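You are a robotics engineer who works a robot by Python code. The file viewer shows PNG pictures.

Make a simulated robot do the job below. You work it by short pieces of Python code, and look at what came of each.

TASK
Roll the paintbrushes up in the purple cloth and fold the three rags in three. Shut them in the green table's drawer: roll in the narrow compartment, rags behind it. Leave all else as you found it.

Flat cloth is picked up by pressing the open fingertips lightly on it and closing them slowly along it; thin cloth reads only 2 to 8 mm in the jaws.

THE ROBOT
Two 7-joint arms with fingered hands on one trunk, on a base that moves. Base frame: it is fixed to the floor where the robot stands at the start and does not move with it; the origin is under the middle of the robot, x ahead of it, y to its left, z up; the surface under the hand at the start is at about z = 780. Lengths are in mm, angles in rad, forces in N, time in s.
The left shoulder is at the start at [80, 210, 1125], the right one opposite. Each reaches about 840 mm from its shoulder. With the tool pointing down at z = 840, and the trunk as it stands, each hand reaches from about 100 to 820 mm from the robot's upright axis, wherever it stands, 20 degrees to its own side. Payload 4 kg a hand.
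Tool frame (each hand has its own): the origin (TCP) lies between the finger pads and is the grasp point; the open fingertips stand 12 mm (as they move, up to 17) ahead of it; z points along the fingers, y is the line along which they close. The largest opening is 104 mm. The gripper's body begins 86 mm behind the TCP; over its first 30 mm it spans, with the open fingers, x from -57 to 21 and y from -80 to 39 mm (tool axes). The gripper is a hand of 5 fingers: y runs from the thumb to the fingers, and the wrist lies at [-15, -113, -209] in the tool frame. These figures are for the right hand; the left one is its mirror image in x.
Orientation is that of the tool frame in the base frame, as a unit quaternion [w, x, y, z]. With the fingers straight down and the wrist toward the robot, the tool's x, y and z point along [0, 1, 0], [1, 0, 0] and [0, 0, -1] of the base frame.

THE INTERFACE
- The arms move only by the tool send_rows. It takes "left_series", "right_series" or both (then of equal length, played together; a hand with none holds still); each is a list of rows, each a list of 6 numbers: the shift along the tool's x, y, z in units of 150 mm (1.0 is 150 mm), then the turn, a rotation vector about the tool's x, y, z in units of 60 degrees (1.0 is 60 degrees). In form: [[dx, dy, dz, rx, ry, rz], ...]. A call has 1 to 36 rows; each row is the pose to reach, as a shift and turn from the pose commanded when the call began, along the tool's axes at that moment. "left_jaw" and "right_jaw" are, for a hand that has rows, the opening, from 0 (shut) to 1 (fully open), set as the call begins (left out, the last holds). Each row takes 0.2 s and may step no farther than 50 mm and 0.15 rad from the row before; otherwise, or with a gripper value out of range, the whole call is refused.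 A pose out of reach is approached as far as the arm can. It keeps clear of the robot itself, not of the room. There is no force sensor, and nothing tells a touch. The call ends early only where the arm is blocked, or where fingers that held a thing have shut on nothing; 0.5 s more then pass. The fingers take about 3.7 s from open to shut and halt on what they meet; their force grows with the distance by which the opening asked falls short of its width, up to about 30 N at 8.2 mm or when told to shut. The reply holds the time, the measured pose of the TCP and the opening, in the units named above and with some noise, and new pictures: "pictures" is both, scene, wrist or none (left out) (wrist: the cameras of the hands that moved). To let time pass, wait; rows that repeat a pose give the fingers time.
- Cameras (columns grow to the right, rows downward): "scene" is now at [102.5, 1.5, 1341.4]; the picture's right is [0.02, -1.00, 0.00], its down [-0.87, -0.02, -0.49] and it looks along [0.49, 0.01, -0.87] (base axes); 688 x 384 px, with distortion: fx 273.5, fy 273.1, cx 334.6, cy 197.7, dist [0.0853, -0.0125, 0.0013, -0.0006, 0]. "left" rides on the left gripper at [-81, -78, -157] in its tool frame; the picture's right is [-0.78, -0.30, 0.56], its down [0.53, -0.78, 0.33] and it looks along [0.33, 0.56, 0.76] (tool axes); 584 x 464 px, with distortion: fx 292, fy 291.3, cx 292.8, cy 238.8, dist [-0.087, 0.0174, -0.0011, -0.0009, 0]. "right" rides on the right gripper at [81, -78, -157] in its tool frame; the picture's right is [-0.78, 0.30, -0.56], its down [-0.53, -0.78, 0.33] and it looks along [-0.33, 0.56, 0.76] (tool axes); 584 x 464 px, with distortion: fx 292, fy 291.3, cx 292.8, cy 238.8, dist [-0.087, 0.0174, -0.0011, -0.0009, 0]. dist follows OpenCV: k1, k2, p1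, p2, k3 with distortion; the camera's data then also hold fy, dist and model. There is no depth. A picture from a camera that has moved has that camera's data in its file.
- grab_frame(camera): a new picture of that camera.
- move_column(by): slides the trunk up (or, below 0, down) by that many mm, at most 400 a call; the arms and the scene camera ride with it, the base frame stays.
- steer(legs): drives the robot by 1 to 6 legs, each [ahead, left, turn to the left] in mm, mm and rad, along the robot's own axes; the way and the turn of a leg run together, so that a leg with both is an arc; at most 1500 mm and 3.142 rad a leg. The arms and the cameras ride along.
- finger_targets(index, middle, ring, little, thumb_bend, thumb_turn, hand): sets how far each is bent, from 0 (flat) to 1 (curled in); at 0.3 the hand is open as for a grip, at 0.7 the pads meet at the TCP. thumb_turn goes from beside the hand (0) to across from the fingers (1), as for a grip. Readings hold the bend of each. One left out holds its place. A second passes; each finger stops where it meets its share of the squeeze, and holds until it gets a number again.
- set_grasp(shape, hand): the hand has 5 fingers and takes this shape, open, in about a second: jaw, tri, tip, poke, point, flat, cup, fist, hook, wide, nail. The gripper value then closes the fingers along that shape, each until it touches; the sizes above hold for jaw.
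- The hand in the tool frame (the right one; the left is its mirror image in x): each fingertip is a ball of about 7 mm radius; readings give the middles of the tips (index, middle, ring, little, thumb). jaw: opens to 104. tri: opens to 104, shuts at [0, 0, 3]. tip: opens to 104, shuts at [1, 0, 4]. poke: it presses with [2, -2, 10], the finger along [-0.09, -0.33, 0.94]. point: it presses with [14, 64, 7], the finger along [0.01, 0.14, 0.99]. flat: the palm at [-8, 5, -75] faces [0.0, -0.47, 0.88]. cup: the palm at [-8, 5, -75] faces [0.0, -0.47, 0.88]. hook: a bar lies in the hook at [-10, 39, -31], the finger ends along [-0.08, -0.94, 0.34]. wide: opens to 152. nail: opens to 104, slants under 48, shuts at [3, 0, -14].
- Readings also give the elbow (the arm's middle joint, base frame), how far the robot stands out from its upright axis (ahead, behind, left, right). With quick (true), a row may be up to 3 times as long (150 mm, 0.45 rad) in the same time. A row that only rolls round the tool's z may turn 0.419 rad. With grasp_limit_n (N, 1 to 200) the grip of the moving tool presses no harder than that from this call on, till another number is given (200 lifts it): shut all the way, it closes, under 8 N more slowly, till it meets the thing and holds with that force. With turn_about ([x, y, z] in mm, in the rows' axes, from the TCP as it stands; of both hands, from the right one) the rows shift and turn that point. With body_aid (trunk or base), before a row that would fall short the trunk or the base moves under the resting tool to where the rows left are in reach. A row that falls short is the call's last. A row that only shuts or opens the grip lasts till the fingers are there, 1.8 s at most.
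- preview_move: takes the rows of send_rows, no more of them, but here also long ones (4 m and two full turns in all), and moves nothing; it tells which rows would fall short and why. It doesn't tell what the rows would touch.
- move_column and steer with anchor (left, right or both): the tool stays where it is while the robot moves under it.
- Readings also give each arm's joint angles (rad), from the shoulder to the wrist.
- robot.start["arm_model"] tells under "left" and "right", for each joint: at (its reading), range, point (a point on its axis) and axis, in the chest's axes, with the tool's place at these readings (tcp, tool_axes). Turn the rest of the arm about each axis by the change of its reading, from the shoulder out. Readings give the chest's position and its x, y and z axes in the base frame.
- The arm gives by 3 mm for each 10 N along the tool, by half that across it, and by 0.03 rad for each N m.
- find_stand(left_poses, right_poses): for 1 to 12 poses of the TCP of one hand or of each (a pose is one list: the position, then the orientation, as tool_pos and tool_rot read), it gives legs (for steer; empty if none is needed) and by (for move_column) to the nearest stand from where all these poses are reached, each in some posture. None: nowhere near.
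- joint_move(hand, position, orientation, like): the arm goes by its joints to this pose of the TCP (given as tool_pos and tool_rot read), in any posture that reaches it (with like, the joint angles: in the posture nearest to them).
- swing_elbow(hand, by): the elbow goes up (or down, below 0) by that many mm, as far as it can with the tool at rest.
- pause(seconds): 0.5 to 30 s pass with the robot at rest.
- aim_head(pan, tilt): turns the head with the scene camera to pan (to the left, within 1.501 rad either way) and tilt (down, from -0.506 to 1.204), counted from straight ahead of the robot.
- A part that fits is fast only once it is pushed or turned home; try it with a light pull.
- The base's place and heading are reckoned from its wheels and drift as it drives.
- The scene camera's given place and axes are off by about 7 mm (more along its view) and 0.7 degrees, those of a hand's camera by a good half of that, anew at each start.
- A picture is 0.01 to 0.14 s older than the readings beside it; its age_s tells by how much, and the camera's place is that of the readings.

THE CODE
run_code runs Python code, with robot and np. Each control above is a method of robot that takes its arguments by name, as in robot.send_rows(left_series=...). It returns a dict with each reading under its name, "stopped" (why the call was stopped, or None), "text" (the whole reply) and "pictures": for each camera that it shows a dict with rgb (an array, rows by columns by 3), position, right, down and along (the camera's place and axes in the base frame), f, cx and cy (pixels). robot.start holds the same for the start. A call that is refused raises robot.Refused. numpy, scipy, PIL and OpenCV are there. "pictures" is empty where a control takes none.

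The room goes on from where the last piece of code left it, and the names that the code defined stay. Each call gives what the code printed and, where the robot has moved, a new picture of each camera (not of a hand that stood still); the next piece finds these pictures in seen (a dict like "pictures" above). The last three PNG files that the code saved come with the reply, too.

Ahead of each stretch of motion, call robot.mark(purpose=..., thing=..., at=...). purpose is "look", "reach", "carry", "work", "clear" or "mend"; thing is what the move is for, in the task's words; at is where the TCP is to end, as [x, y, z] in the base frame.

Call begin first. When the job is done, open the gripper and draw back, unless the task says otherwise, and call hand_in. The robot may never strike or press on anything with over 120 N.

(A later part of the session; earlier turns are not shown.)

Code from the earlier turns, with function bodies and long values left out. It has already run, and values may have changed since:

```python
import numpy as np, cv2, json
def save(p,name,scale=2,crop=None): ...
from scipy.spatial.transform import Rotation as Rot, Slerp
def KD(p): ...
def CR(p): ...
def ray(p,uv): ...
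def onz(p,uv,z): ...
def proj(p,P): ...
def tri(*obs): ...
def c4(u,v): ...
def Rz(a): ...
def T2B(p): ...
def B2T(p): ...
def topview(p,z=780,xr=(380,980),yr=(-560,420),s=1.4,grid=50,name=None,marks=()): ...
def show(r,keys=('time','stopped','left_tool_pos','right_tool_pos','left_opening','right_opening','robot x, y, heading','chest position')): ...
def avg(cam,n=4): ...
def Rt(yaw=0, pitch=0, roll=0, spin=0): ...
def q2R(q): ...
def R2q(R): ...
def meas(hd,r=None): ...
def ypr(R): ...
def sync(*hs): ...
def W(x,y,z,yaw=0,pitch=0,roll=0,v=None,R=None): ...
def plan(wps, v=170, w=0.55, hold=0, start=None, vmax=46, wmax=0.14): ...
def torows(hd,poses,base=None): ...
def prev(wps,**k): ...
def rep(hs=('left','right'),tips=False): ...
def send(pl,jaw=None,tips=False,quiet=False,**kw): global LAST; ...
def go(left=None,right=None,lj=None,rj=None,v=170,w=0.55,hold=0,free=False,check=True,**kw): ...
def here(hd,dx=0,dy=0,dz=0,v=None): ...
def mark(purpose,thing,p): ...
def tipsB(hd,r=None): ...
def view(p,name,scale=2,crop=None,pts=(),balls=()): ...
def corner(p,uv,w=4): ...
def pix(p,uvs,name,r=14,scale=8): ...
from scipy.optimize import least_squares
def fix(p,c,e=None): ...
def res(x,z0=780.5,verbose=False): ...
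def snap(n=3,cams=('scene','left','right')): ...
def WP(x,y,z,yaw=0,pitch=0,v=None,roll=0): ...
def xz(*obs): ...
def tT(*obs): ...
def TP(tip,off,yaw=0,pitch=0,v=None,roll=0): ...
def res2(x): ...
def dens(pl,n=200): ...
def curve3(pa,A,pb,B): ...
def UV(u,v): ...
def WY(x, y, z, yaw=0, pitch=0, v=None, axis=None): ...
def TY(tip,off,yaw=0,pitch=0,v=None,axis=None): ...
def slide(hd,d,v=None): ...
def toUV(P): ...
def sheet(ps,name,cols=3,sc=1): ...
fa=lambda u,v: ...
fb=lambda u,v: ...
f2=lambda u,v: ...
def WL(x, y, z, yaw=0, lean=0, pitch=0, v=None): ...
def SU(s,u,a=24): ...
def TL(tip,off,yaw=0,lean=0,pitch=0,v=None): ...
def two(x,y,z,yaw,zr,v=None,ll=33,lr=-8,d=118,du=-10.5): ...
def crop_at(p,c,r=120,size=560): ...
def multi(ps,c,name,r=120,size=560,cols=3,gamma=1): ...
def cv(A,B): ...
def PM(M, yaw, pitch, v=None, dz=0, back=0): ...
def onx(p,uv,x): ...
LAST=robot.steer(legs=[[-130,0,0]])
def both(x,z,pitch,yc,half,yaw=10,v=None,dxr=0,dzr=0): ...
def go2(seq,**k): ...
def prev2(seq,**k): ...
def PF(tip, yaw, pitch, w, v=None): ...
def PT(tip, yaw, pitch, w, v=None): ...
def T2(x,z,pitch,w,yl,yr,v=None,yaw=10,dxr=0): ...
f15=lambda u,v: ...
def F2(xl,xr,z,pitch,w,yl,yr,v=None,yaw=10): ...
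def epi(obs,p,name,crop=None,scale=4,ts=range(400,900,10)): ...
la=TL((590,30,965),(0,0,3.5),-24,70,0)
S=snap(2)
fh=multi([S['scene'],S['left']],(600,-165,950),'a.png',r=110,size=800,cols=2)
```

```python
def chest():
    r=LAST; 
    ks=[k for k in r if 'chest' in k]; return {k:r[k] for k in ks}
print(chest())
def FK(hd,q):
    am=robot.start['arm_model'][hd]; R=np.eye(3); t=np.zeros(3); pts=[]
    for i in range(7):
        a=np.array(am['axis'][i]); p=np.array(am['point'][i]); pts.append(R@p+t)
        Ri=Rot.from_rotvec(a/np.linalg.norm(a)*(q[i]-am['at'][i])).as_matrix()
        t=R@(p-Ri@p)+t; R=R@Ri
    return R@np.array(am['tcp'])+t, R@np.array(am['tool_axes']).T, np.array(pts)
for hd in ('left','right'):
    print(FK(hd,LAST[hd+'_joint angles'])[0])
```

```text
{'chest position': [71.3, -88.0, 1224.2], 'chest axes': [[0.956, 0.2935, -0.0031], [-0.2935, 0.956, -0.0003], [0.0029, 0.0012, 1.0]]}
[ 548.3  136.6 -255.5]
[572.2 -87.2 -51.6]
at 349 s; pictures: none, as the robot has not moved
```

```python
RBT=np.array([B2T(np.array(e,float))-B2T(np.zeros(3)) for e in np.eye(3)]).T  # base->T
def FKT(hd,q,dz=0):
    c=np.array(LAST['chest position'])+[0,0,dz]; A=np.array(LAST['chest axes']).T
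    p,R,pts=FK(hd,q)
    return B2T(c+A@p),RBT@A@R,np.array([B2T(c+A@x) for x in pts])
for hd in ('left','right'):
    p,R,pts=FKT(hd,LAST[hd+'_joint angles']); print(p,meas(hd)[0],ypr(R),pts[3],B2T(LAST[hd+'_elbow']))
def IK(hd,wp,q0=None,dz=0,wq=3.0):
    am=robot.start['arm_model'][hd]; rg=np.array(am['range']); q0=np.array(LAST[hd+'_joint angles'] if q0 is None else q0)
    def res(q):
        p,R,_=FKT(hd,q,dz); return np.r_[p-wp['p'],300*Rot.from_matrix(R.T@wp['R']).as_rotvec(),wq*0.1*(q-q0)]
    s=least_squares(res,np.clip(q0,rg[:,0]+.06,rg[:,1]-.06),bounds=(rg[:,0]+.05,rg[:,1]-.05))
    return s.x,np.linalg.norm(s.fun[:6]),FKT(hd,s.x,dz)[2]
for yaw in (0,-30,-50,-70):
  for y in (-120,-220):
    wp=TL((640,y,1165),(0,0,3.5),yaw,-25,-28); q,e,pts=IK('right',wp)
    print(yaw,y,q.round(2),round(e,1),'elbow',pts[3].round(),'wrist',pts[5].round(), prev({'right':[wp]})['text'][:60].replace('\n',' '))
```

```text
[589.8  32.2 966.9] [591.7  32.4 966.3] [-24.2   0.  -70.2] [290.9 156.6 982.2] [289.3 156.2 983. ]
[ 614.6 -191.5 1170.9] [ 616.6 -191.  1169.7] [ 29.6 -28.2  25. ] [ 354.2 -254.7 1045. ] [ 352.8 -255.3 1045. ]
0 -120 [-0.5  0.9  0.3  1.8 -0.  -1.4  0.2] 0.0 elbow [ 304. -200. 1016.] wrist [ 452. -223. 1276.] every row is in reach right fingertips at the last pose, as 
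0 -220 [-0.3  0.9  0.5  1.8  0.2 -1.5 -0. ] 0.0 elbow [ 325. -235. 1019.] wrist [ 452. -323. 1276.] every row is in reach right fingertips at the last pose, as 
-30 -120 [-0.6  0.9  0.   1.7 -0.7 -1.5  0.8] 0.0 elbow [ 300. -195. 1015.] wrist [ 426. -116. 1276.] every row is in reach right fingertips at the last pose, as 
-30 -220 [-0.5  0.8  0.2  1.9 -0.5 -1.4  0.5] 0.0 elbow [ 299. -214. 1004.] wrist [ 426. -216. 1276.] every row is in reach right fingertips at the last pose, as 
-50 -120 [-0.5  1.  -0.2  1.4 -0.9 -1.7  1.2] 0.0 elbow [ 329. -196. 1043.] wrist [ 440.  -43. 1276.] every row is in reach right fingertips at the last pose, as 
-50 -220 [-0.5  0.9 -0.1  1.7 -0.9 -1.6  0.9] 0.0 elbow [ 315. -223. 1015.] wrist [ 440. -143. 1276.] every row is in reach right fingertips at the last pose, as 
-70 -120 [-0.6  1.2 -0.3  1.1 -1.  -2.   1.4] 0.0 elbow [ 347. -173. 1088.] wrist [ 479.   21. 1276.] every row is in reach right fingertips at the last pose, as 
-70 -220 [-0.4  1.  -0.3  1.4 -1.  -1.9  1.2] 0.0 elbow [ 349. -227. 1049.] wrist [ 479.  -79. 1276.] every row is in reach right fingertips at the last pose, as
at 349 s; pictures: scene
```

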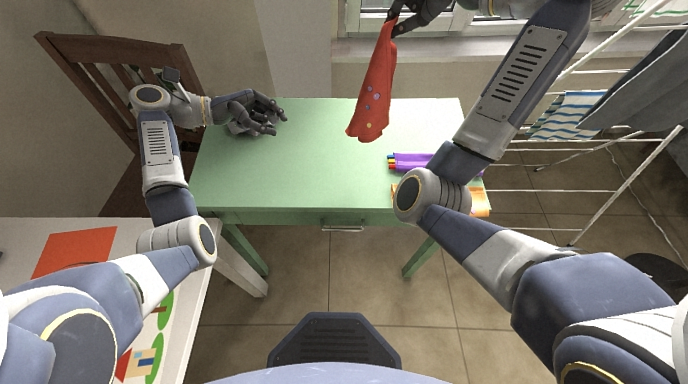

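```python
def IKe(hd,wp,ez,q0=None,dz=0):
    am=robot.start['arm_model'][hd]; rg=np.array(am['range']); q0=np.array(LAST[hd+'_joint angles'] if q0 is None else q0)
    def res(q):
        p,R,pts=FKT(hd,q,dz); return np.r_[p-wp['p'],300*Rot.from_matrix(R.T@wp['R']).as_rotvec(),0.1*(pts[3][2]-ez),0.05*(q-q0)]
    s=least_squares(res,np.clip(q0,rg[:,0]+.06,rg[:,1]-.06),bounds=(rg[:,0]+.05,rg[:,1]-.05))
    return s.x,np.linalg.norm(s.fun[:6]),FKT(hd,s.x,dz)[2]
def segd(a,b,c,d):
    t=np.linspace(0,1,40)[:,None]; P=a+t*(b-a); Q=c+t*(d-c); return np.linalg.norm(P[:,None]-Q[None],axis=2).min()
cam=B2T(S['scene']['position'])
for yaw in (-45,-60):
 for (x,y) in ((660,-130),(660,-220),(620,-220)):
  for ez in (1040,1120,1200):
    wp=TL((x,y,1165),(0,0,3.5),yaw,-25,-28); q,e,pts=IKe('right',wp,ez)
    A=np.array([x,y,983])+Rz(np.radians(yaw-30))@np.array([-62,-5,0])
    print(yaw,x,y,q.round(2),round(e,1),'elbow',pts[3].round(),'wrist',pts[5].round(),'sight',round(segd(cam,A,pts[3],pts[5])))
for psi in (55,70,85):
    wp=TL((660,-100,985),(0,0,3.5),psi,80,0); q,e,pts=IK('left',wp); print(psi,q.round(2),round(e,1),'elbow',pts[3].round(),'wrist',pts[5].round())
```

```text
-45 660 -130 [-0.8  1.   0.2  1.5 -1.1 -1.4  0.9] 0.0 elbow [ 282. -141. 1040.] wrist [ 454.  -70. 1276.] sight 6
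-45 660 -130 [-1.2  1.2  1.   1.5 -1.6 -1.   0.8] 0.0 elbow [ 199.  -44. 1120.] wrist [ 454.  -70. 1276.] sight 28
-45 660 -130 [-1.4  1.5  1.3  1.5 -1.9 -0.7  0.9] 0.0 elbow [ 168.  -19. 1200.] wrist [ 454.  -70. 1276.] sight 39
-45 660 -220 [-0.8  1.   0.6  1.7 -1.1 -1.2  0.6] 0.0 elbow [ 271. -131. 1040.] wrist [ 454. -160. 1276.] sight 17
-45 660 -220 [-1.1  1.2  1.1  1.7 -1.3 -0.9  0.5] 0.0 elbow [ 221.  -52. 1120.] wrist [ 454. -160. 1276.] sight 9
-45 660 -220 [-1.2  1.5  1.3  1.7 -1.5 -0.6  0.4] 0.0 elbow [ 197.  -25. 1200.] wrist [ 454. -160. 1276.] sight 20
-45 620 -220 [-1.   1.   0.7  1.8 -1.1 -1.2  0.6] 0.0 elbow [ 236. -107. 1040.] wrist [ 414. -160. 1276.] sight 14
-45 620 -220 [-1.3  1.2  1.1  1.8 -1.4 -0.9  0.4] 0.0 elbow [ 187.  -41. 1120.] wrist [ 414. -160. 1276.] sight 7
-45 620 -220 [-1.4  1.5  1.3  1.8 -1.5 -0.6  0.4] 0.0 elbow [ 161.  -18. 1200.] wrist [ 414. -160. 1276.] sight 13
-60 660 -130 [-0.7  1.1 -0.   1.2 -1.2 -1.7  1.2] 0.2 elbow [ 315. -154. 1061.] wrist [ 476.  -19. 1276.] sight 15
-60 660 -130 [-1.1  1.3  0.9  1.2 -1.8 -1.2  1.2] 0.0 elbow [ 222.  -52. 1120.] wrist [ 477.  -19. 1276.] sight 57
-60 660 -130 [-1.3  1.5  1.3  1.2 -2.3 -1.   1.4] 0.0 elbow [ 186.  -22. 1200.] wrist [ 477.  -19. 1276.] sight 69
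-60 660 -220 [-0.7  1.   0.3  1.5 -1.2 -1.5  1. ] 0.0 elbow [ 296. -155. 1040.] wrist [ 477. -109. 1276.] sight 10
-60 660 -220 [-1.1  1.2  1.   1.5 -1.7 -1.   0.9] 0.0 elbow [ 226.  -53. 1120.] wrist [ 477. -109. 1276.] sight 41
-60 660 -220 [-1.2  1.5  1.3  1.5 -2.1 -0.8  1.1] 0.0 elbow [ 198.  -25. 1200.] wrist [ 477. -109. 1276.] sight 51
-60 620 -220 [-0.9  1.   0.5  1.6 -1.4 -1.4  0.9] 0.0 elbow [ 251. -116. 1040.] wrist [ 437. -109. 1276.] sight 22
-60 620 -220 [-1.3  1.2  1.   1.6 -1.8 -1.   0.9] 0.0 elbow [ 189.  -41. 1120.] wrist [ 437. -109. 1276.] sight 40
-60 620 -220 [-1.4  1.5  1.3  1.6 -2.1 -0.8  1. ] 0.0 elbow [ 160.  -18. 1200.] wrist [ 437. -109. 1276.] sight 48
55 [-0.5  0.3 -0.1  1.5  2.1  0.7 -0.6] 0.0 elbow [174.  81. 929.] wrist [ 421.  -71. 1007.]
70 [-0.8  0.4  0.2  1.4  1.8  1.  -0.4] 0.0 elbow [184.  36. 938.] wrist [ 422. -134. 1007.]
85 [-1.   0.6  0.5  1.1  1.5  1.2 -0.2] 0.0 elbow [190. -31. 965.] wrist [ 439. -195. 1007.]
at 349 s; pictures: none, as the robot has not moved
```

```python
rep()
ra=TL((645,-120,1165),(0,0,3.5),-15,-25,-28); rb=TL((660,-50,1165),(0,0,3.5),-60,-25,-28)
la=TL((570,70,975),(0,0,3.5),20,75,0); lb=TL((555,65,985),(0,0,3.5),62,80,0)
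print(prev({'left':[la,lb],'right':[ra,rb]})['text'][:400])
pl=plan({'left':[la,lb],'right':[ra,rb]},v=120,w=0.45)
ql=np.array(LAST['left_joint angles']); qr=np.array(LAST['right_joint angles'])
for i,(a,b) in enumerate(zip(pl['left'],pl['right'])):
    ql,el,pL=IK('left',dict(p=a[0],R=a[1]),ql); qr,er,pR=IK('right',dict(p=b[0],R=b[1]),qr)
    if i%3==2 or i==len(pl['left'])-1:
        cl=a[0]+a[1]@np.array([-81,-78,-157])
        print(i,ql.round(2),qr.round(2),round(el,1),round(er,1),'Relbow',pR[3].round(),'Lwrist',pL[5].round(),'forearms',round(segd(pL[3],pL[5],pR[3],pR[5])),'Lcam',round(segd(cl,cl,pR[3],pR[5])))
```

```text
t=345.2 
  left pos [591.7  32.4 966.3] ypr [-24.1   0.1 -70.3] err [ 0.4 -0.6  0.1] open 30.0 q [0.3, 0.7, 0.08, 0.94, 1.25, -1.7, -0.17] elbow [289. 156. 983.]
  right pos [ 616.6 -191.  1169.7] ypr [ 29.6 -28.2  24.9] err [-2.9  1.   1.9] open 0.0 q [-0.21, 0.99, 0.51, 1.6, 0.61, -1.78, -0.34] elbow [ 353. -255. 1045.]
every row is in reach
left fingertips at the last pose, as now bent (base frame): [[517.0, 245.0, 986.0], [461.0, 230.0, 985.0], [449.0, 229.0, 970.0], [441.0, 229.0, 960.0], [507.0, 201.0, 985.0]]
right fingertips at the last pose, as now bent (base frame): [[649.0, 143.0, 1169.0], [600.0, 138.0, 1212.0], [587.0, 127.0, 1211.0], [578.0, 118.0, 1208.0], [639.0, 150.0, 1162.0]]
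2 [ 0.3  0.5  0.1  1.2  1.2 -1.6 -0. ] [-0.3  0.9  0.5  1.7  0.4 -1.6 -0.1] 0.0 0.0 Relbow [ 331. -231. 1026.] Lwrist [ 504.  272. 1020.] forearms 391 Lcam 465
5 [ 0.3  0.3  0.2  1.5  1.2 -1.4  0.1] [-0.5  0.9  0.4  1.8  0.  -1.4  0.1] 0.0 0.0 Relbow [ 307. -207. 1015.] Lwrist [ 443.  261. 1017.] forearms 359 Lcam 427
8 [ 0.2  0.1  0.2  1.7  1.2 -1.1  0.2] [-0.6  0.9  0.3  1.8 -0.4 -1.4  0.4] 0.0 0.0 Relbow [ 290. -183. 1014.] Lwrist [ 392.  228. 1016.] forearms 337 Lcam 361
11 [ 0.2 -0.1  0.1  1.9  1.  -0.7  0.4] [-0.7  0.9  0.2  1.6 -0.8 -1.4  0.8] 0.0 0.0 Relbow [ 284. -159. 1026.] Lwrist [ 353.  181. 1012.] forearms 310 Lcam 276
14 [ 0.3 -0.2 -0.1  2.   0.5 -0.4  0.9] [-0.8  1.   0.1  1.3 -1.1 -1.5  1.1] 0.0 0.0 Relbow [ 290. -135. 1053.] Lwrist [ 326.  126. 1009.] forearms 251 Lcam 192
17 [ 0.9 -0.5 -0.8  2.  -0.1 -0.2  1.3] [-0.8  1.2  0.1  0.9 -1.3 -1.7  1.4] 0.0 0.0 Relbow [ 302. -110. 1101.] Lwrist [ 314.   64. 1007.] forearms 191 Lcam 130
at 349 s; pictures: scene
```

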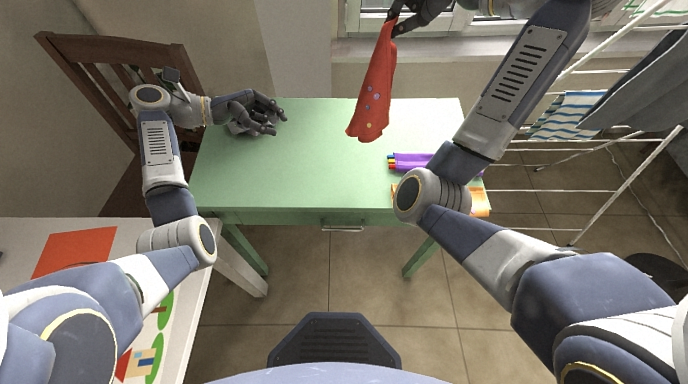

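```python
rb=TL((660,-40,1165),(0,0,3.5),-58,-25,-28)
la=TL((585,75,975),(0,0,3.5),15,75,0); lb=TL((585,80,982),(0,0,3.5),55,80,0)
print(prev({'left':[la,lb],'right':[ra,rb]})['text'][:60])
mark('reach','red rag side corner',lb['p'])
go(left=[la,lb],right=[ra,rb],v=120,w=0.45,lj=40,tips=True)
```

```text
every row is in reach
left fingertips at the last pose, as n
t=353.8 
  left pos [582.5  82.1 982.8] ypr [ 55.    0.1 -80. ] err [0.3 0.1 0.2] open 38.8 q [0.24, -0.16, -0.2, 1.9, -0.01, -0.32, 1.44] elbow [ 53.  92. 932.]
    tips [[-0.8, 26.5, 4.2], [8.5, -3.6, -47.2], [25.3, -7.6, -55.1], [37.0, -8.3, -61.8], [-0.9, -28.8, 3.8]] bend [0.54, 0.93, 0.95, 0.96, 0.55, 1.0]
  right pos [ 656.1  -38.7 1169.8] ypr [-57.9 -28.1  24.8] err [-1.9  0.8  2. ] open 0.0 q [-0.86, 1.21, 0.08, 0.93, -1.28, -1.65, 1.4] elbow [ 296. -106. 1102.]
    tips [[2.5, 5.6, 4.8], [-9.6, -1.8, -58.5], [-25.1, -4.0, -66.2], [-36.2, -5.9, -69.9], [0.2, -8.6, 4.2]] bend [0.68, 1.0, 1.0, 1.0, 0.7, 1.0]
at 354 s; pictures: scene, right, left
```

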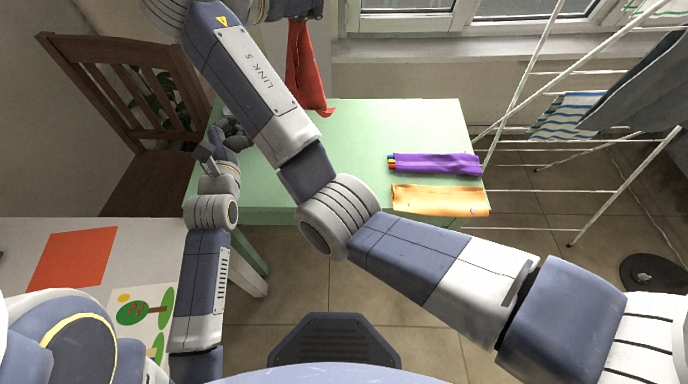

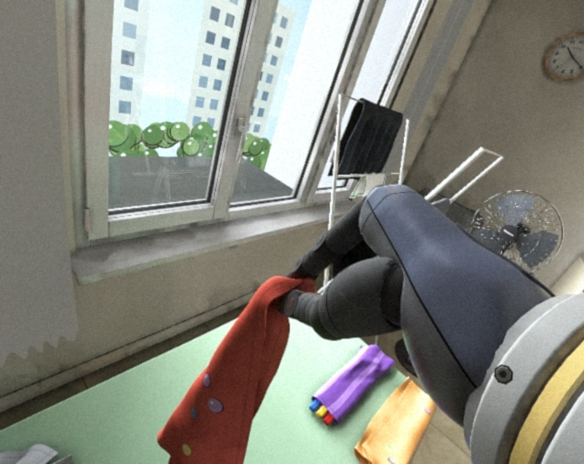

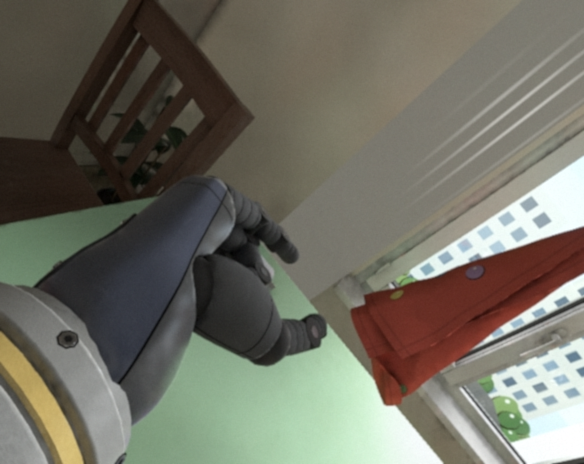

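```python
S=snap(2)
fs=view(S['scene'],'a.png',2)
fl=view(S['left'],'b.png',2)
fr=view(S['right'],'c.png',2)
```

```text
at 357 s; pictures: a.png, b.png, c.png
```

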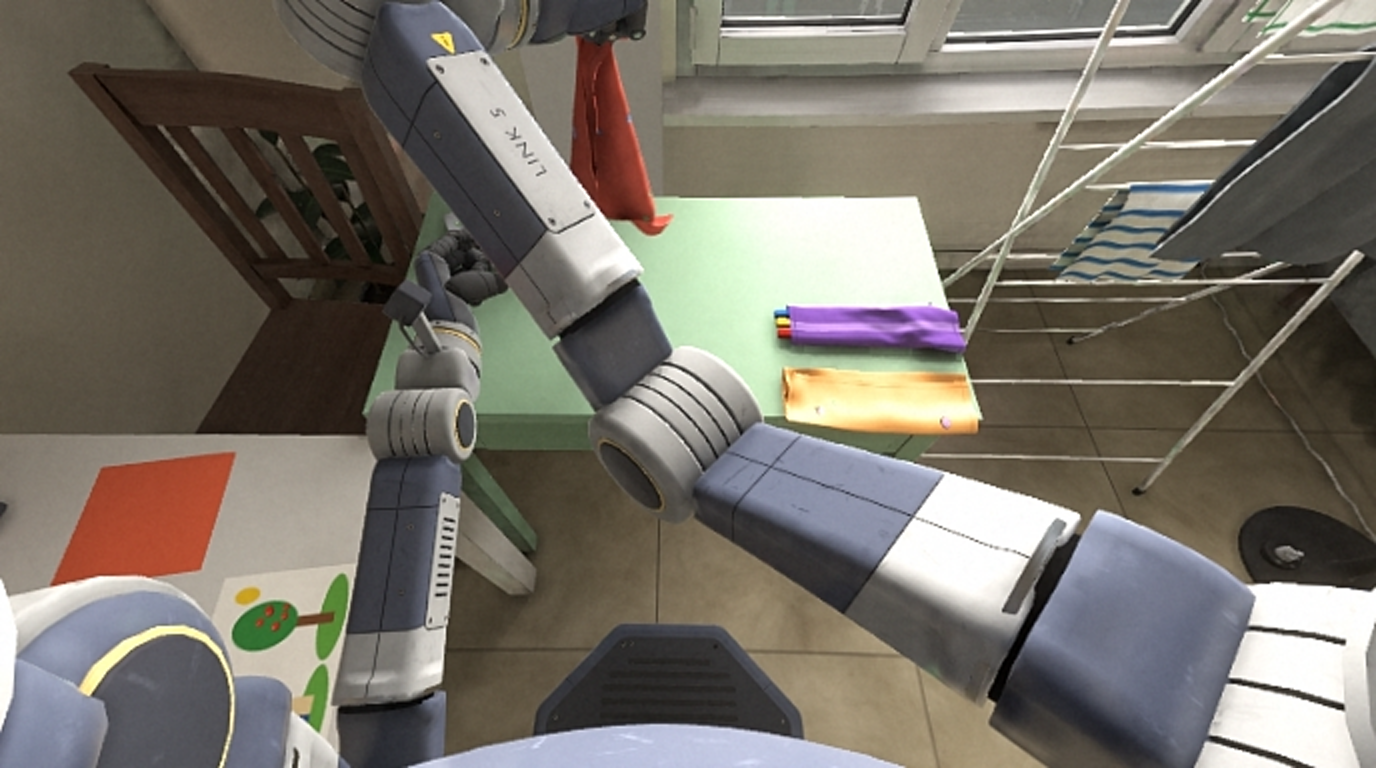

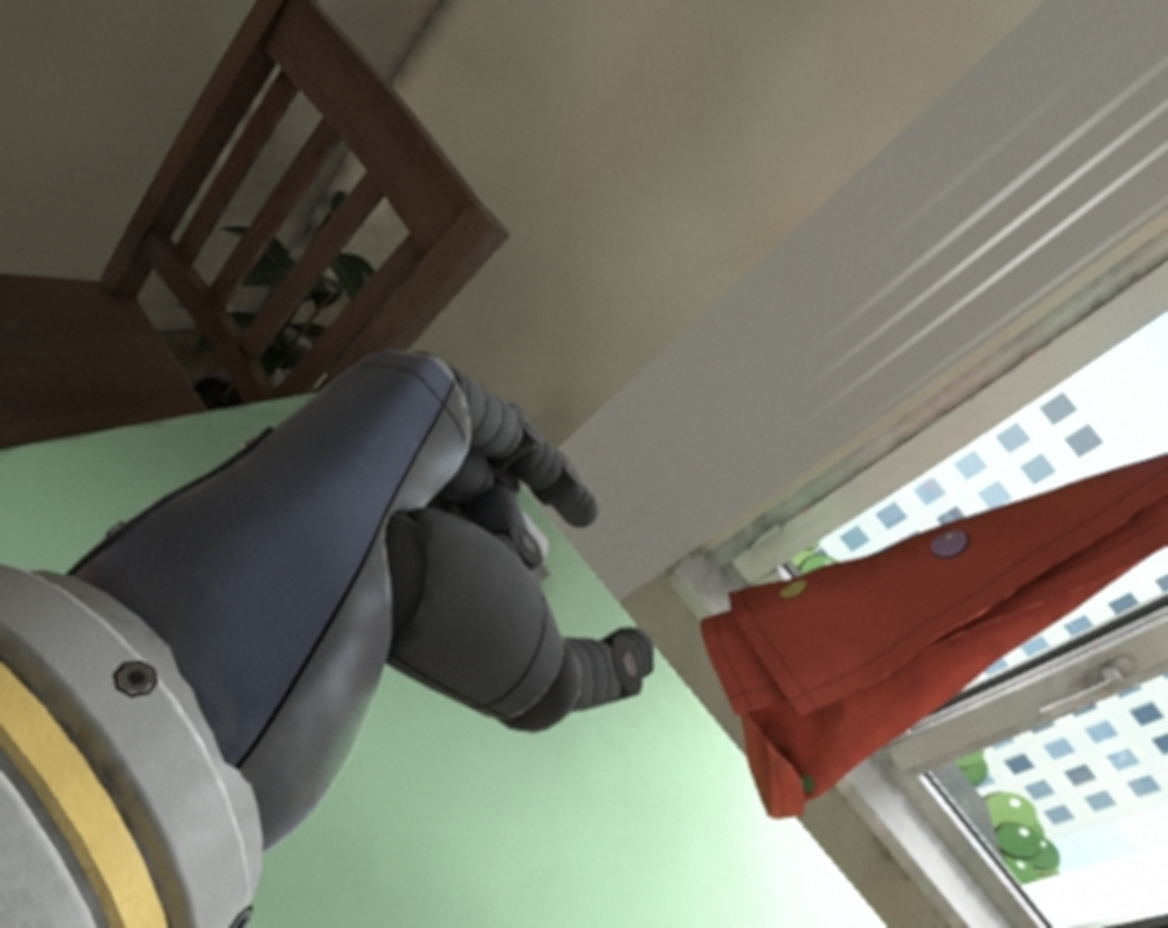

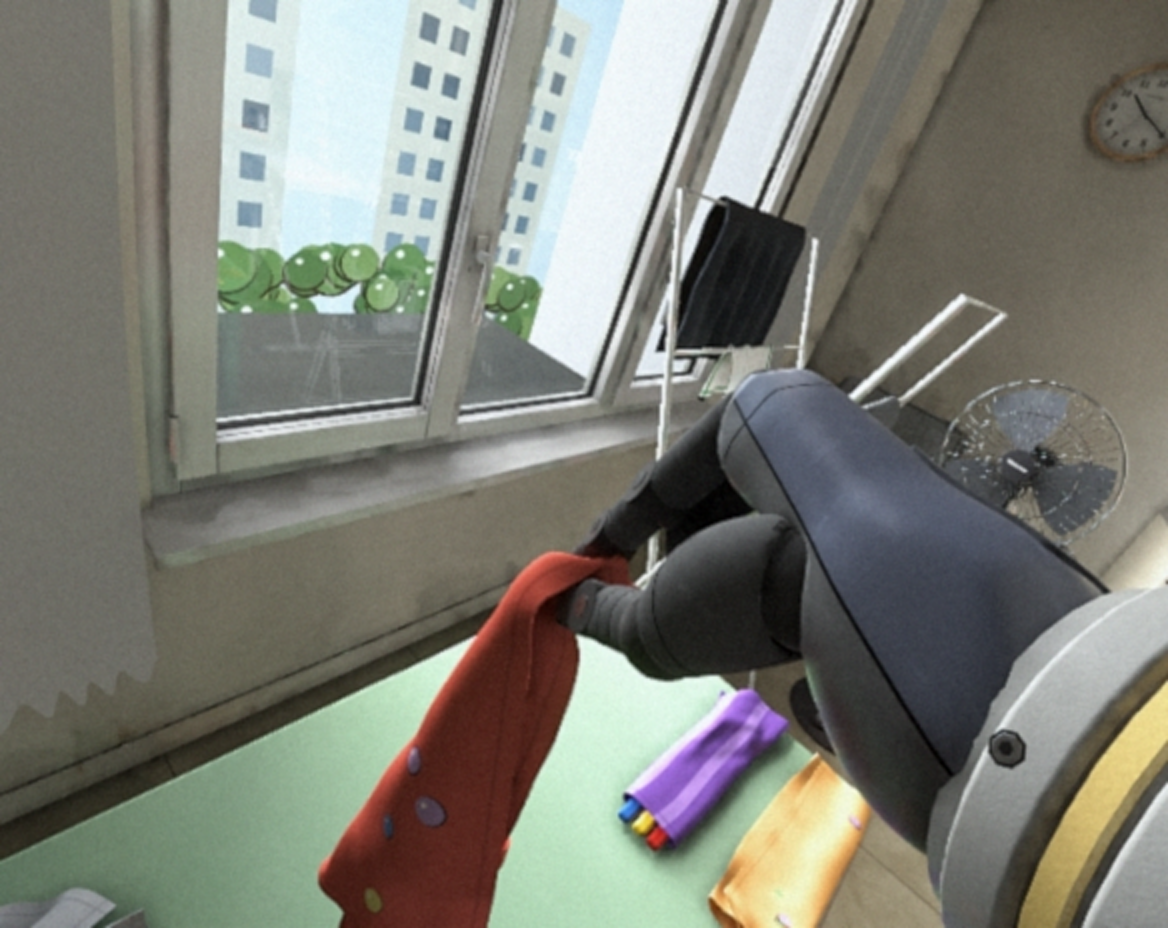

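```python
S2=S
S=snap(4)
p=S['left']
def viewg(p,name,scale,crop,gamma=0.6,rot=0):
    q=dict(p); q['rgb']=(255*(p['rgb']/255.)**gamma).astype(np.uint8); return view(q,name,scale,crop)
fl=viewg(S['left'],'a.png',6,(335,220,584,420),0.6)
fs=viewg(S['scene'],'b.png',8,(265,10,350,130),0.6)
fr=viewg(S['right'],'c.png',5,(140,260,330,464),0.6)
for k in S: print(k,B2T(S[k]['position']))
```

```text
scene [ 141.  -104.2 1438.9]
left [ 419.3   98.  1085.1]
right [ 581.6  100.5 1291.5]
at 357 s; pictures: a.png, b.png, c.png
```

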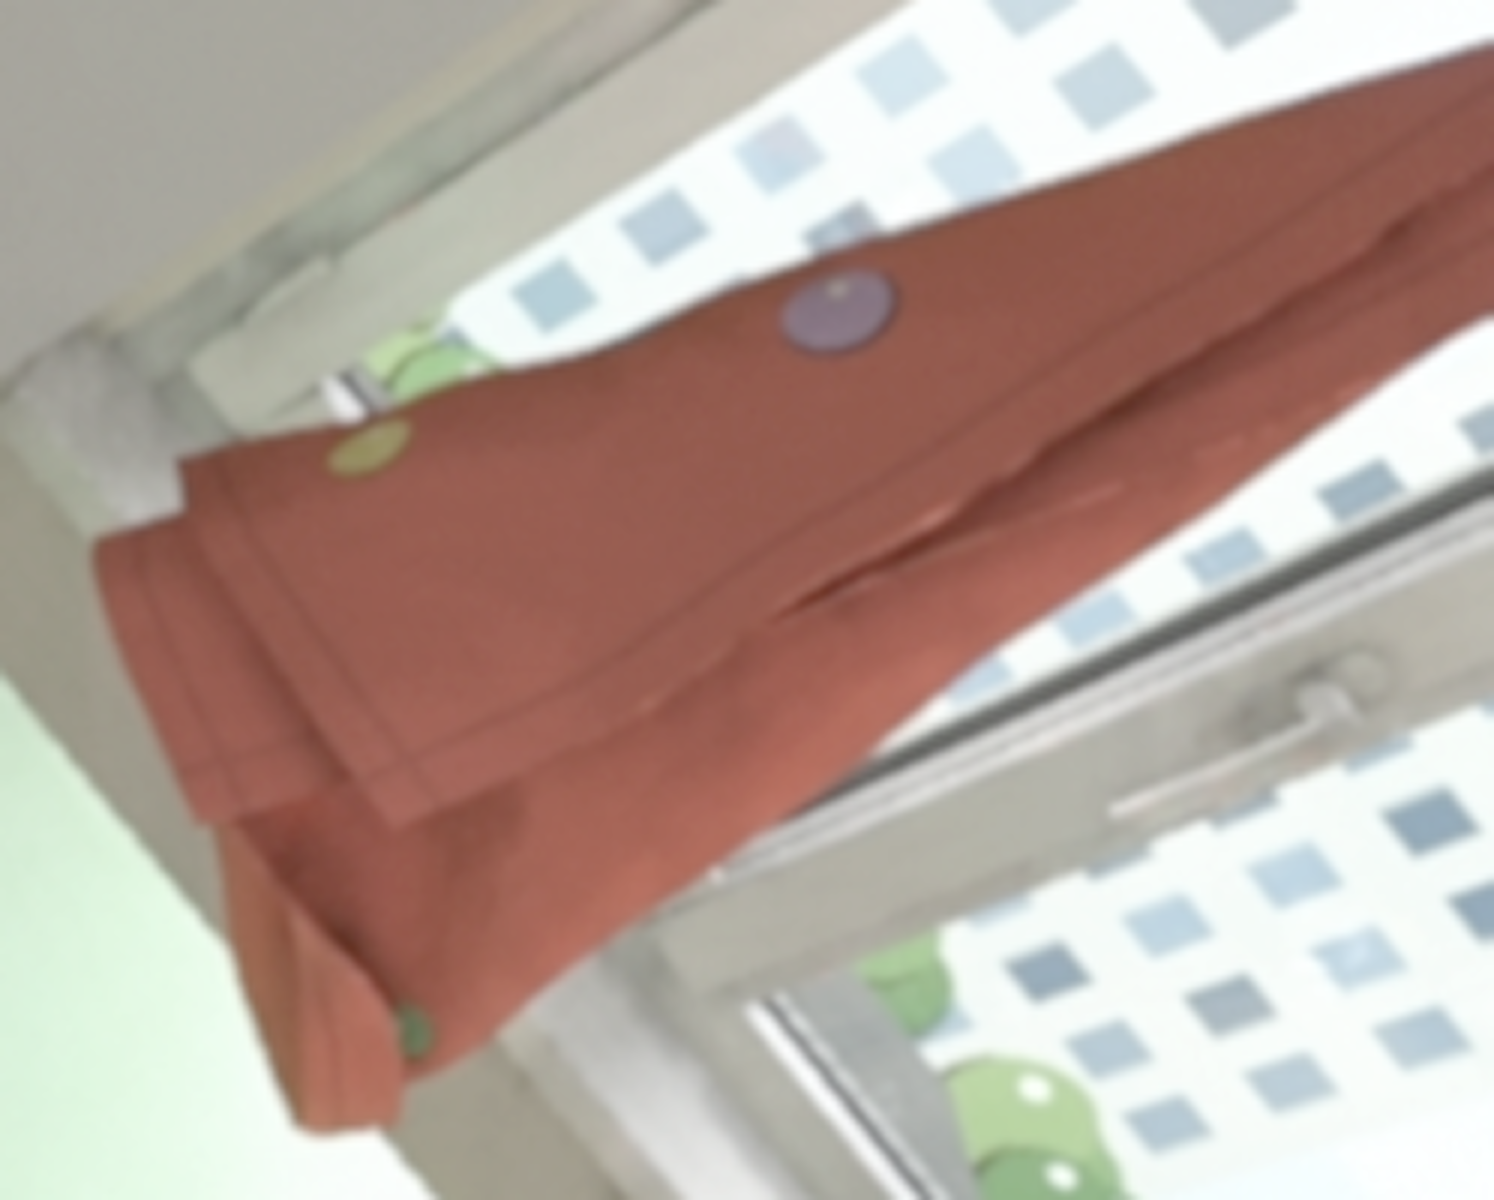

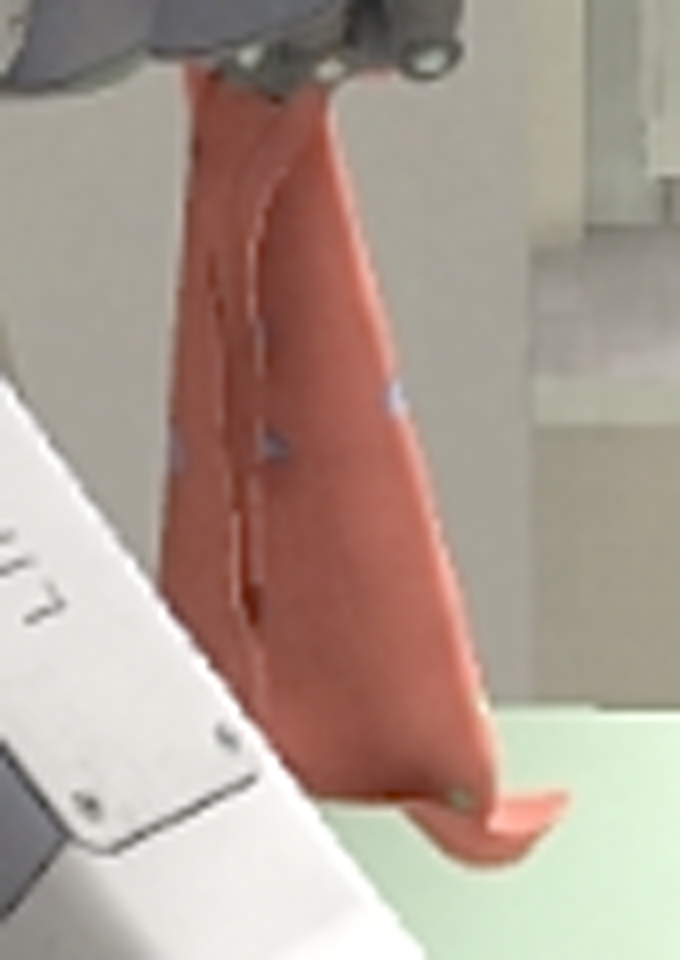

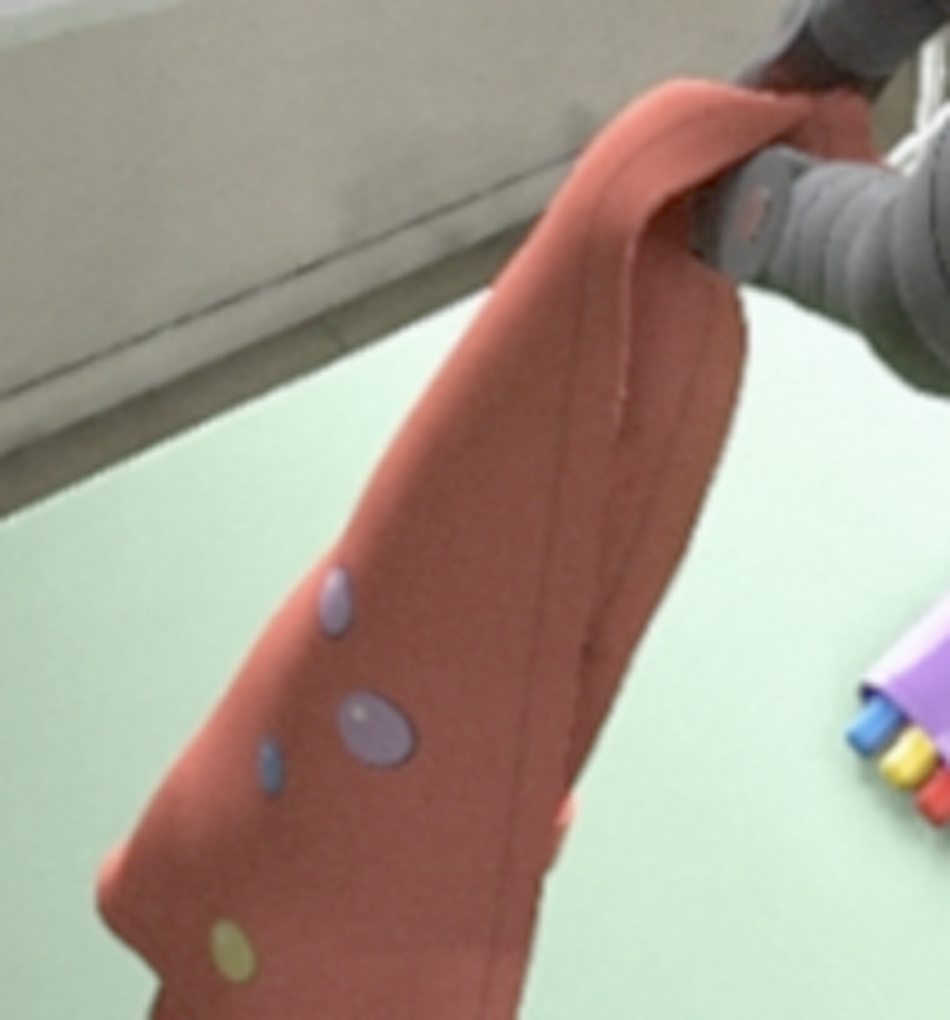

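```python
L=lambda u,v:(S['left'],fl(u,v)); Rr=lambda u,v:(S['right'],fr(u,v)); Sc=lambda u,v:(S['scene'],fs(u,v))
print('yellow',tT(L(370,448),Rr(233,950)))
print('purple',tT(L(838,310),Rr(375,728),Sc(177,452)))
print('green',tT(L(414,1030),Sc(461,799)))
epi([L(395,828),L(203,824),L(770,622),L(180,462),L(95,545),L(600,735)],S['right'],'a.png',(100,330,330,520),scale=6,ts=range(200,360,5))
epi([L(395,828),L(203,824),L(770,622),L(180,462),L(95,545),L(600,735)],S['scene'],'b.png',(255,50,345,140),scale=12,ts=range(200,360,5))
```

```text
yellow (array([ 661.8,   18.6, 1003. ]), [1.5, 1.5])
purple (array([ 659. ,    3.2, 1065.6]), [1.9, 1.2, 1.3])
green (array([659.2, -65.8, 951. ]), [1.8, 1.8])
at 357 s; pictures: a.png, b.png
```

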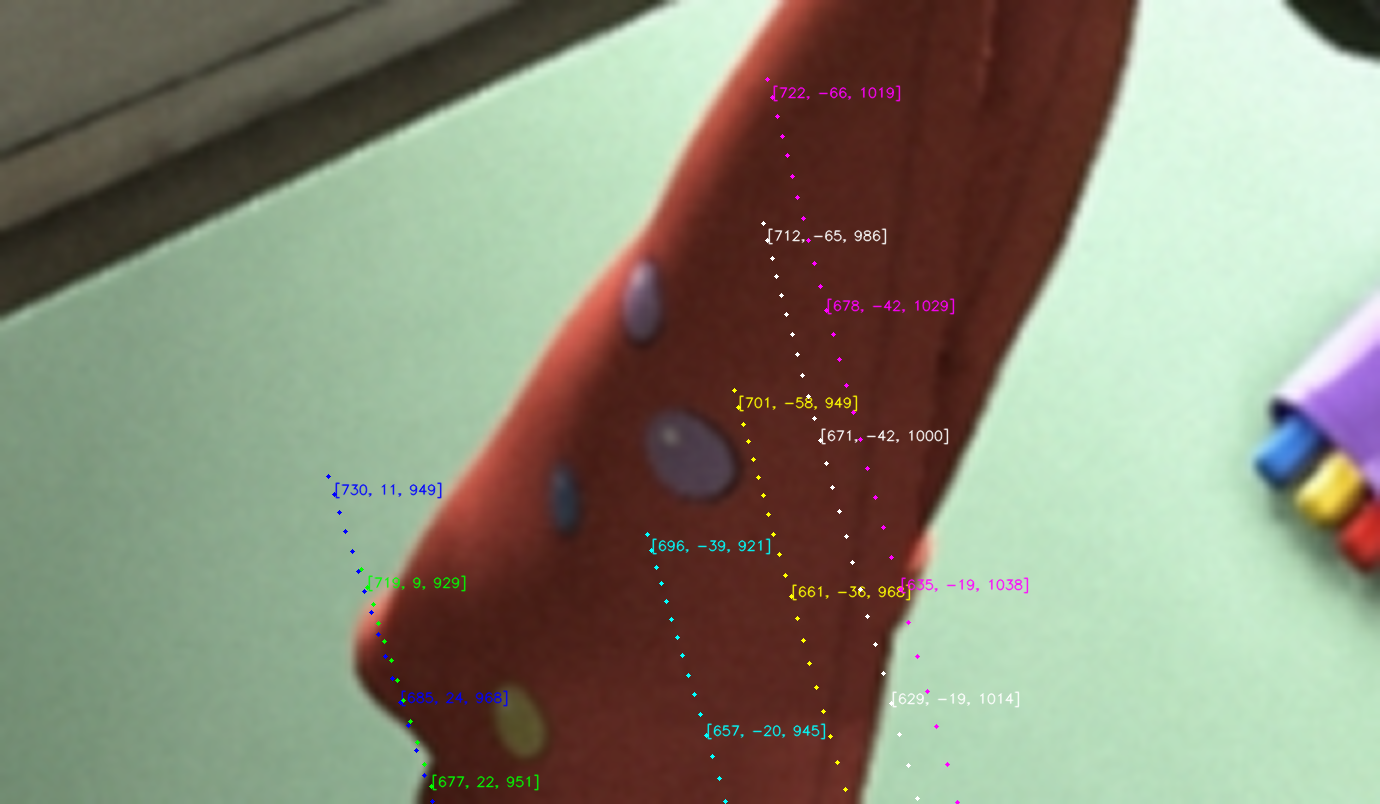

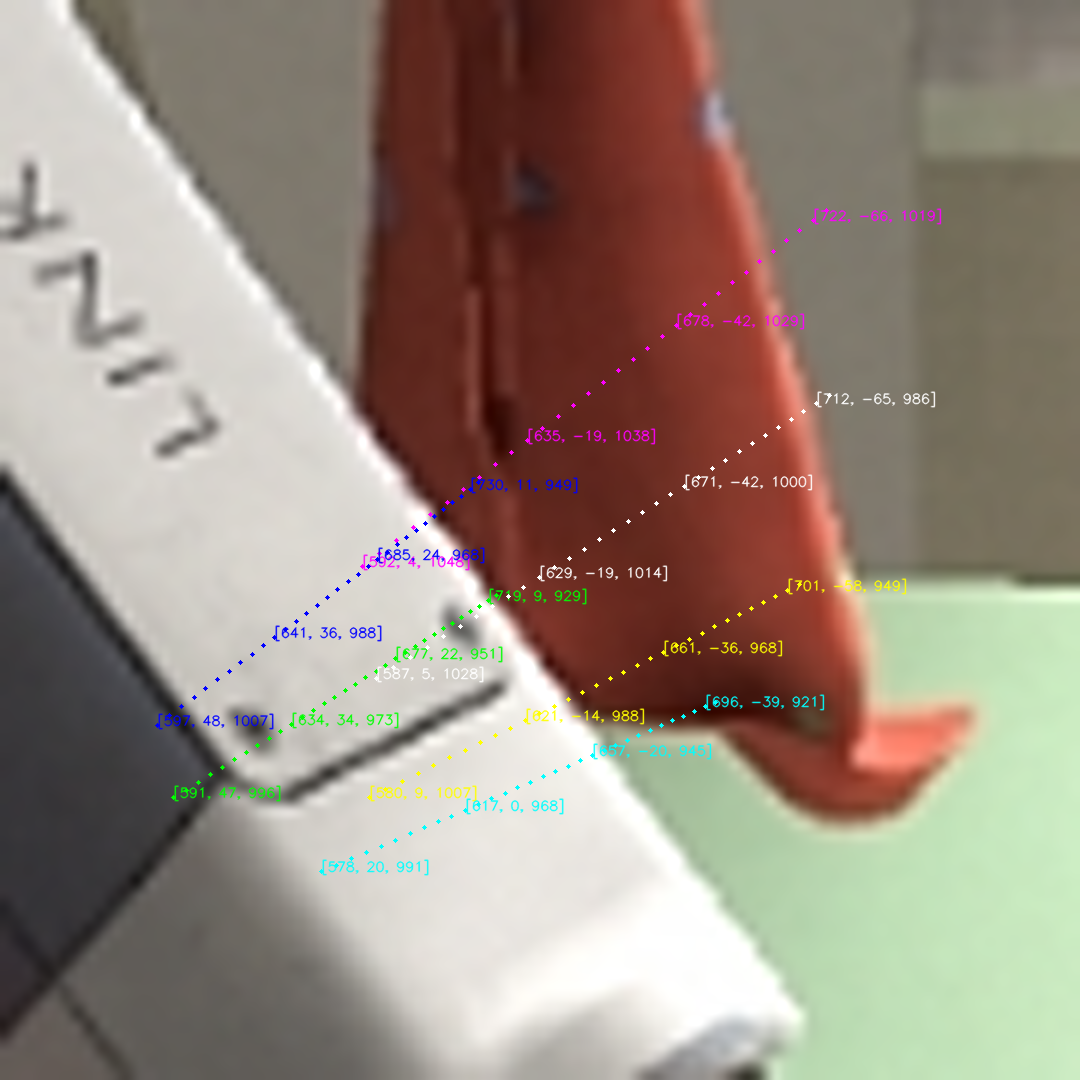

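```python
qr=np.array(LAST['right_joint angles']); pR=FKT('right',qr)[2]
for psi,lean in ((95,100),(105,105),(115,110),(105,120)):
  for tip in ((595,-25,985),(636,-2,1002)):
    wp=TL(tip,(0,0,3.5),psi,lean,0); q,e,pL=IK('left',wp); cl=wp['p']+wp['R']@np.array([-81,-78,-157])
    print(psi,lean,tip,q.round(2),round(e,1),'elbow',pL[3].round(),'wrist',pL[5].round(),'fore-fore',round(segd(pL[3],pL[5],pR[3],pR[5])),'fore-upper',round(segd(pL[3],pL[5],pR[1],pR[3])),'cam',round(segd(cl,cl,pR[3],pR[5])),prev({'left':[wp]})['text'][:50].replace('\n',' '))
```

```text
95 100 (595, -25, 985) [ 1.7 -1.  -1.2  1.1 -0.2  1.   0.8] 0.0 elbow [ 134. -155. 1077.] wrist [ 399. -156.  933.] fore-fore 111 fore-upper 104 cam 146 every row is in reach left fingertips at the last 
95 100 (636, -2, 1002) [-0.7  0.4  0.   1.4 -1.6 -1.3  3. ] 58.5 elbow [189.  52. 937.] wrist [ 423. -122. 1010.] fore-fore 131 fore-upper 131 cam 164 every row is in reach left fingertips at the last 
105 105 (595, -25, 985) [ 1.8 -0.4 -2.4  1.4 -1.9 -1.4  3. ] 98.9 elbow [133.  -5. 946.] wrist [ 382. -162. 1007.] fore-fore 113 fore-upper 113 cam 173 every row is in reach left fingertips at the last 
105 105 (636, -2, 1002) [-0.5  0.5 -0.2  1.3 -1.6 -1.6  3. ] 85.0 elbow [221.  52. 947.] wrist [ 437. -148. 1012.] fore-fore 132 fore-upper 132 cam 191 left hand would fall short: row 9 (row 9: joint 1 
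115 110 (595, -25, 985) [ 1.8 -0.9 -1.6  0.9  0.3  1.5  0.7] 38.5 elbow [ 156. -122. 1033.] wrist [ 424. -195.  918.] fore-fore 125 fore-upper 124 cam 205 left hand would fall short: row 10, 11 (row 10: jo
115 110 (636, -2, 1002) [ 1.8 -0.6 -2.2  1.4 -2.1 -1.4  3. ] 133.0 elbow [139. -39. 962.] wrist [ 411. -153. 1023.] fore-fore 102 fore-upper 102 cam 223 left hand would fall short: row 9, 10, 11 (row 9: 
105 120 (595, -25, 985) [ 1.8 -0.8 -1.6  0.9  0.1  1.4  0.9] 34.6 elbow [ 151. -105. 1013.] wrist [ 416. -169.  886.] fore-fore 144 fore-upper 144 cam 197 every row is in reach left fingertips at the last 
105 120 (636, -2, 1002) [-0.8  0.7  0.5  0.5  0.8  1.7  0.7] 0.0 elbow [245. -25. 985.] wrist [ 495. -157.  883.] fore-fore 145 fore-upper 145 cam 214 left hand would fall short: row 9, 10, 11 (row 9:
at 357 s; pictures: scene
```

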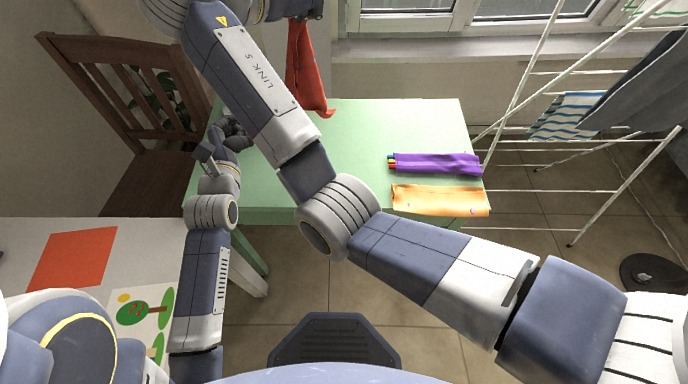

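```python
S0=S; fl0=fl
w=40
def LT(tip,psi,lean,w=40,v=None,pitch=0): return TL(tip,(-0.9,-(w/2+8.5),3.8),psi,lean,pitch,v)
q1=LT((600,22,962),88,90)
print(q1['p'],prev({'left':[q1]})['text'][:80])
mark('reach','red rag side corner',q1['p'])
go(left=[q1],v=90,w=0.4,tips=True)
S=snap(3)
fl=viewg(S['left'],'a.png',5,(250,200,550,440),0.7)
print(B2T(S['left']['position']))
```

```text
[597.2  50.6 961.1] every row is in reach
left fingertips at the last pose, as now bent (base frame)
t=361.0 
  left pos [597.7  49.9 961. ] ypr [ 88.3  -0.  -89.9] err [ 0.5 -0.7 -0.1] open 38.8 q [1.55, -0.78, -1.27, 1.48, 0.33, 0.55, 0.54] elbow [  94. -109. 1014.]
    tips [[-0.8, 26.5, 4.2], [8.5, -3.6, -47.2], [25.3, -7.6, -55.1], [37.0, -8.3, -61.8], [-0.9, -28.8, 3.8]] bend [0.54, 0.93, 0.95, 0.96, 0.55, 1.0]
[ 436.8  -26.4 1036.9]
at 361 s; pictures: scene, left, a.png
```

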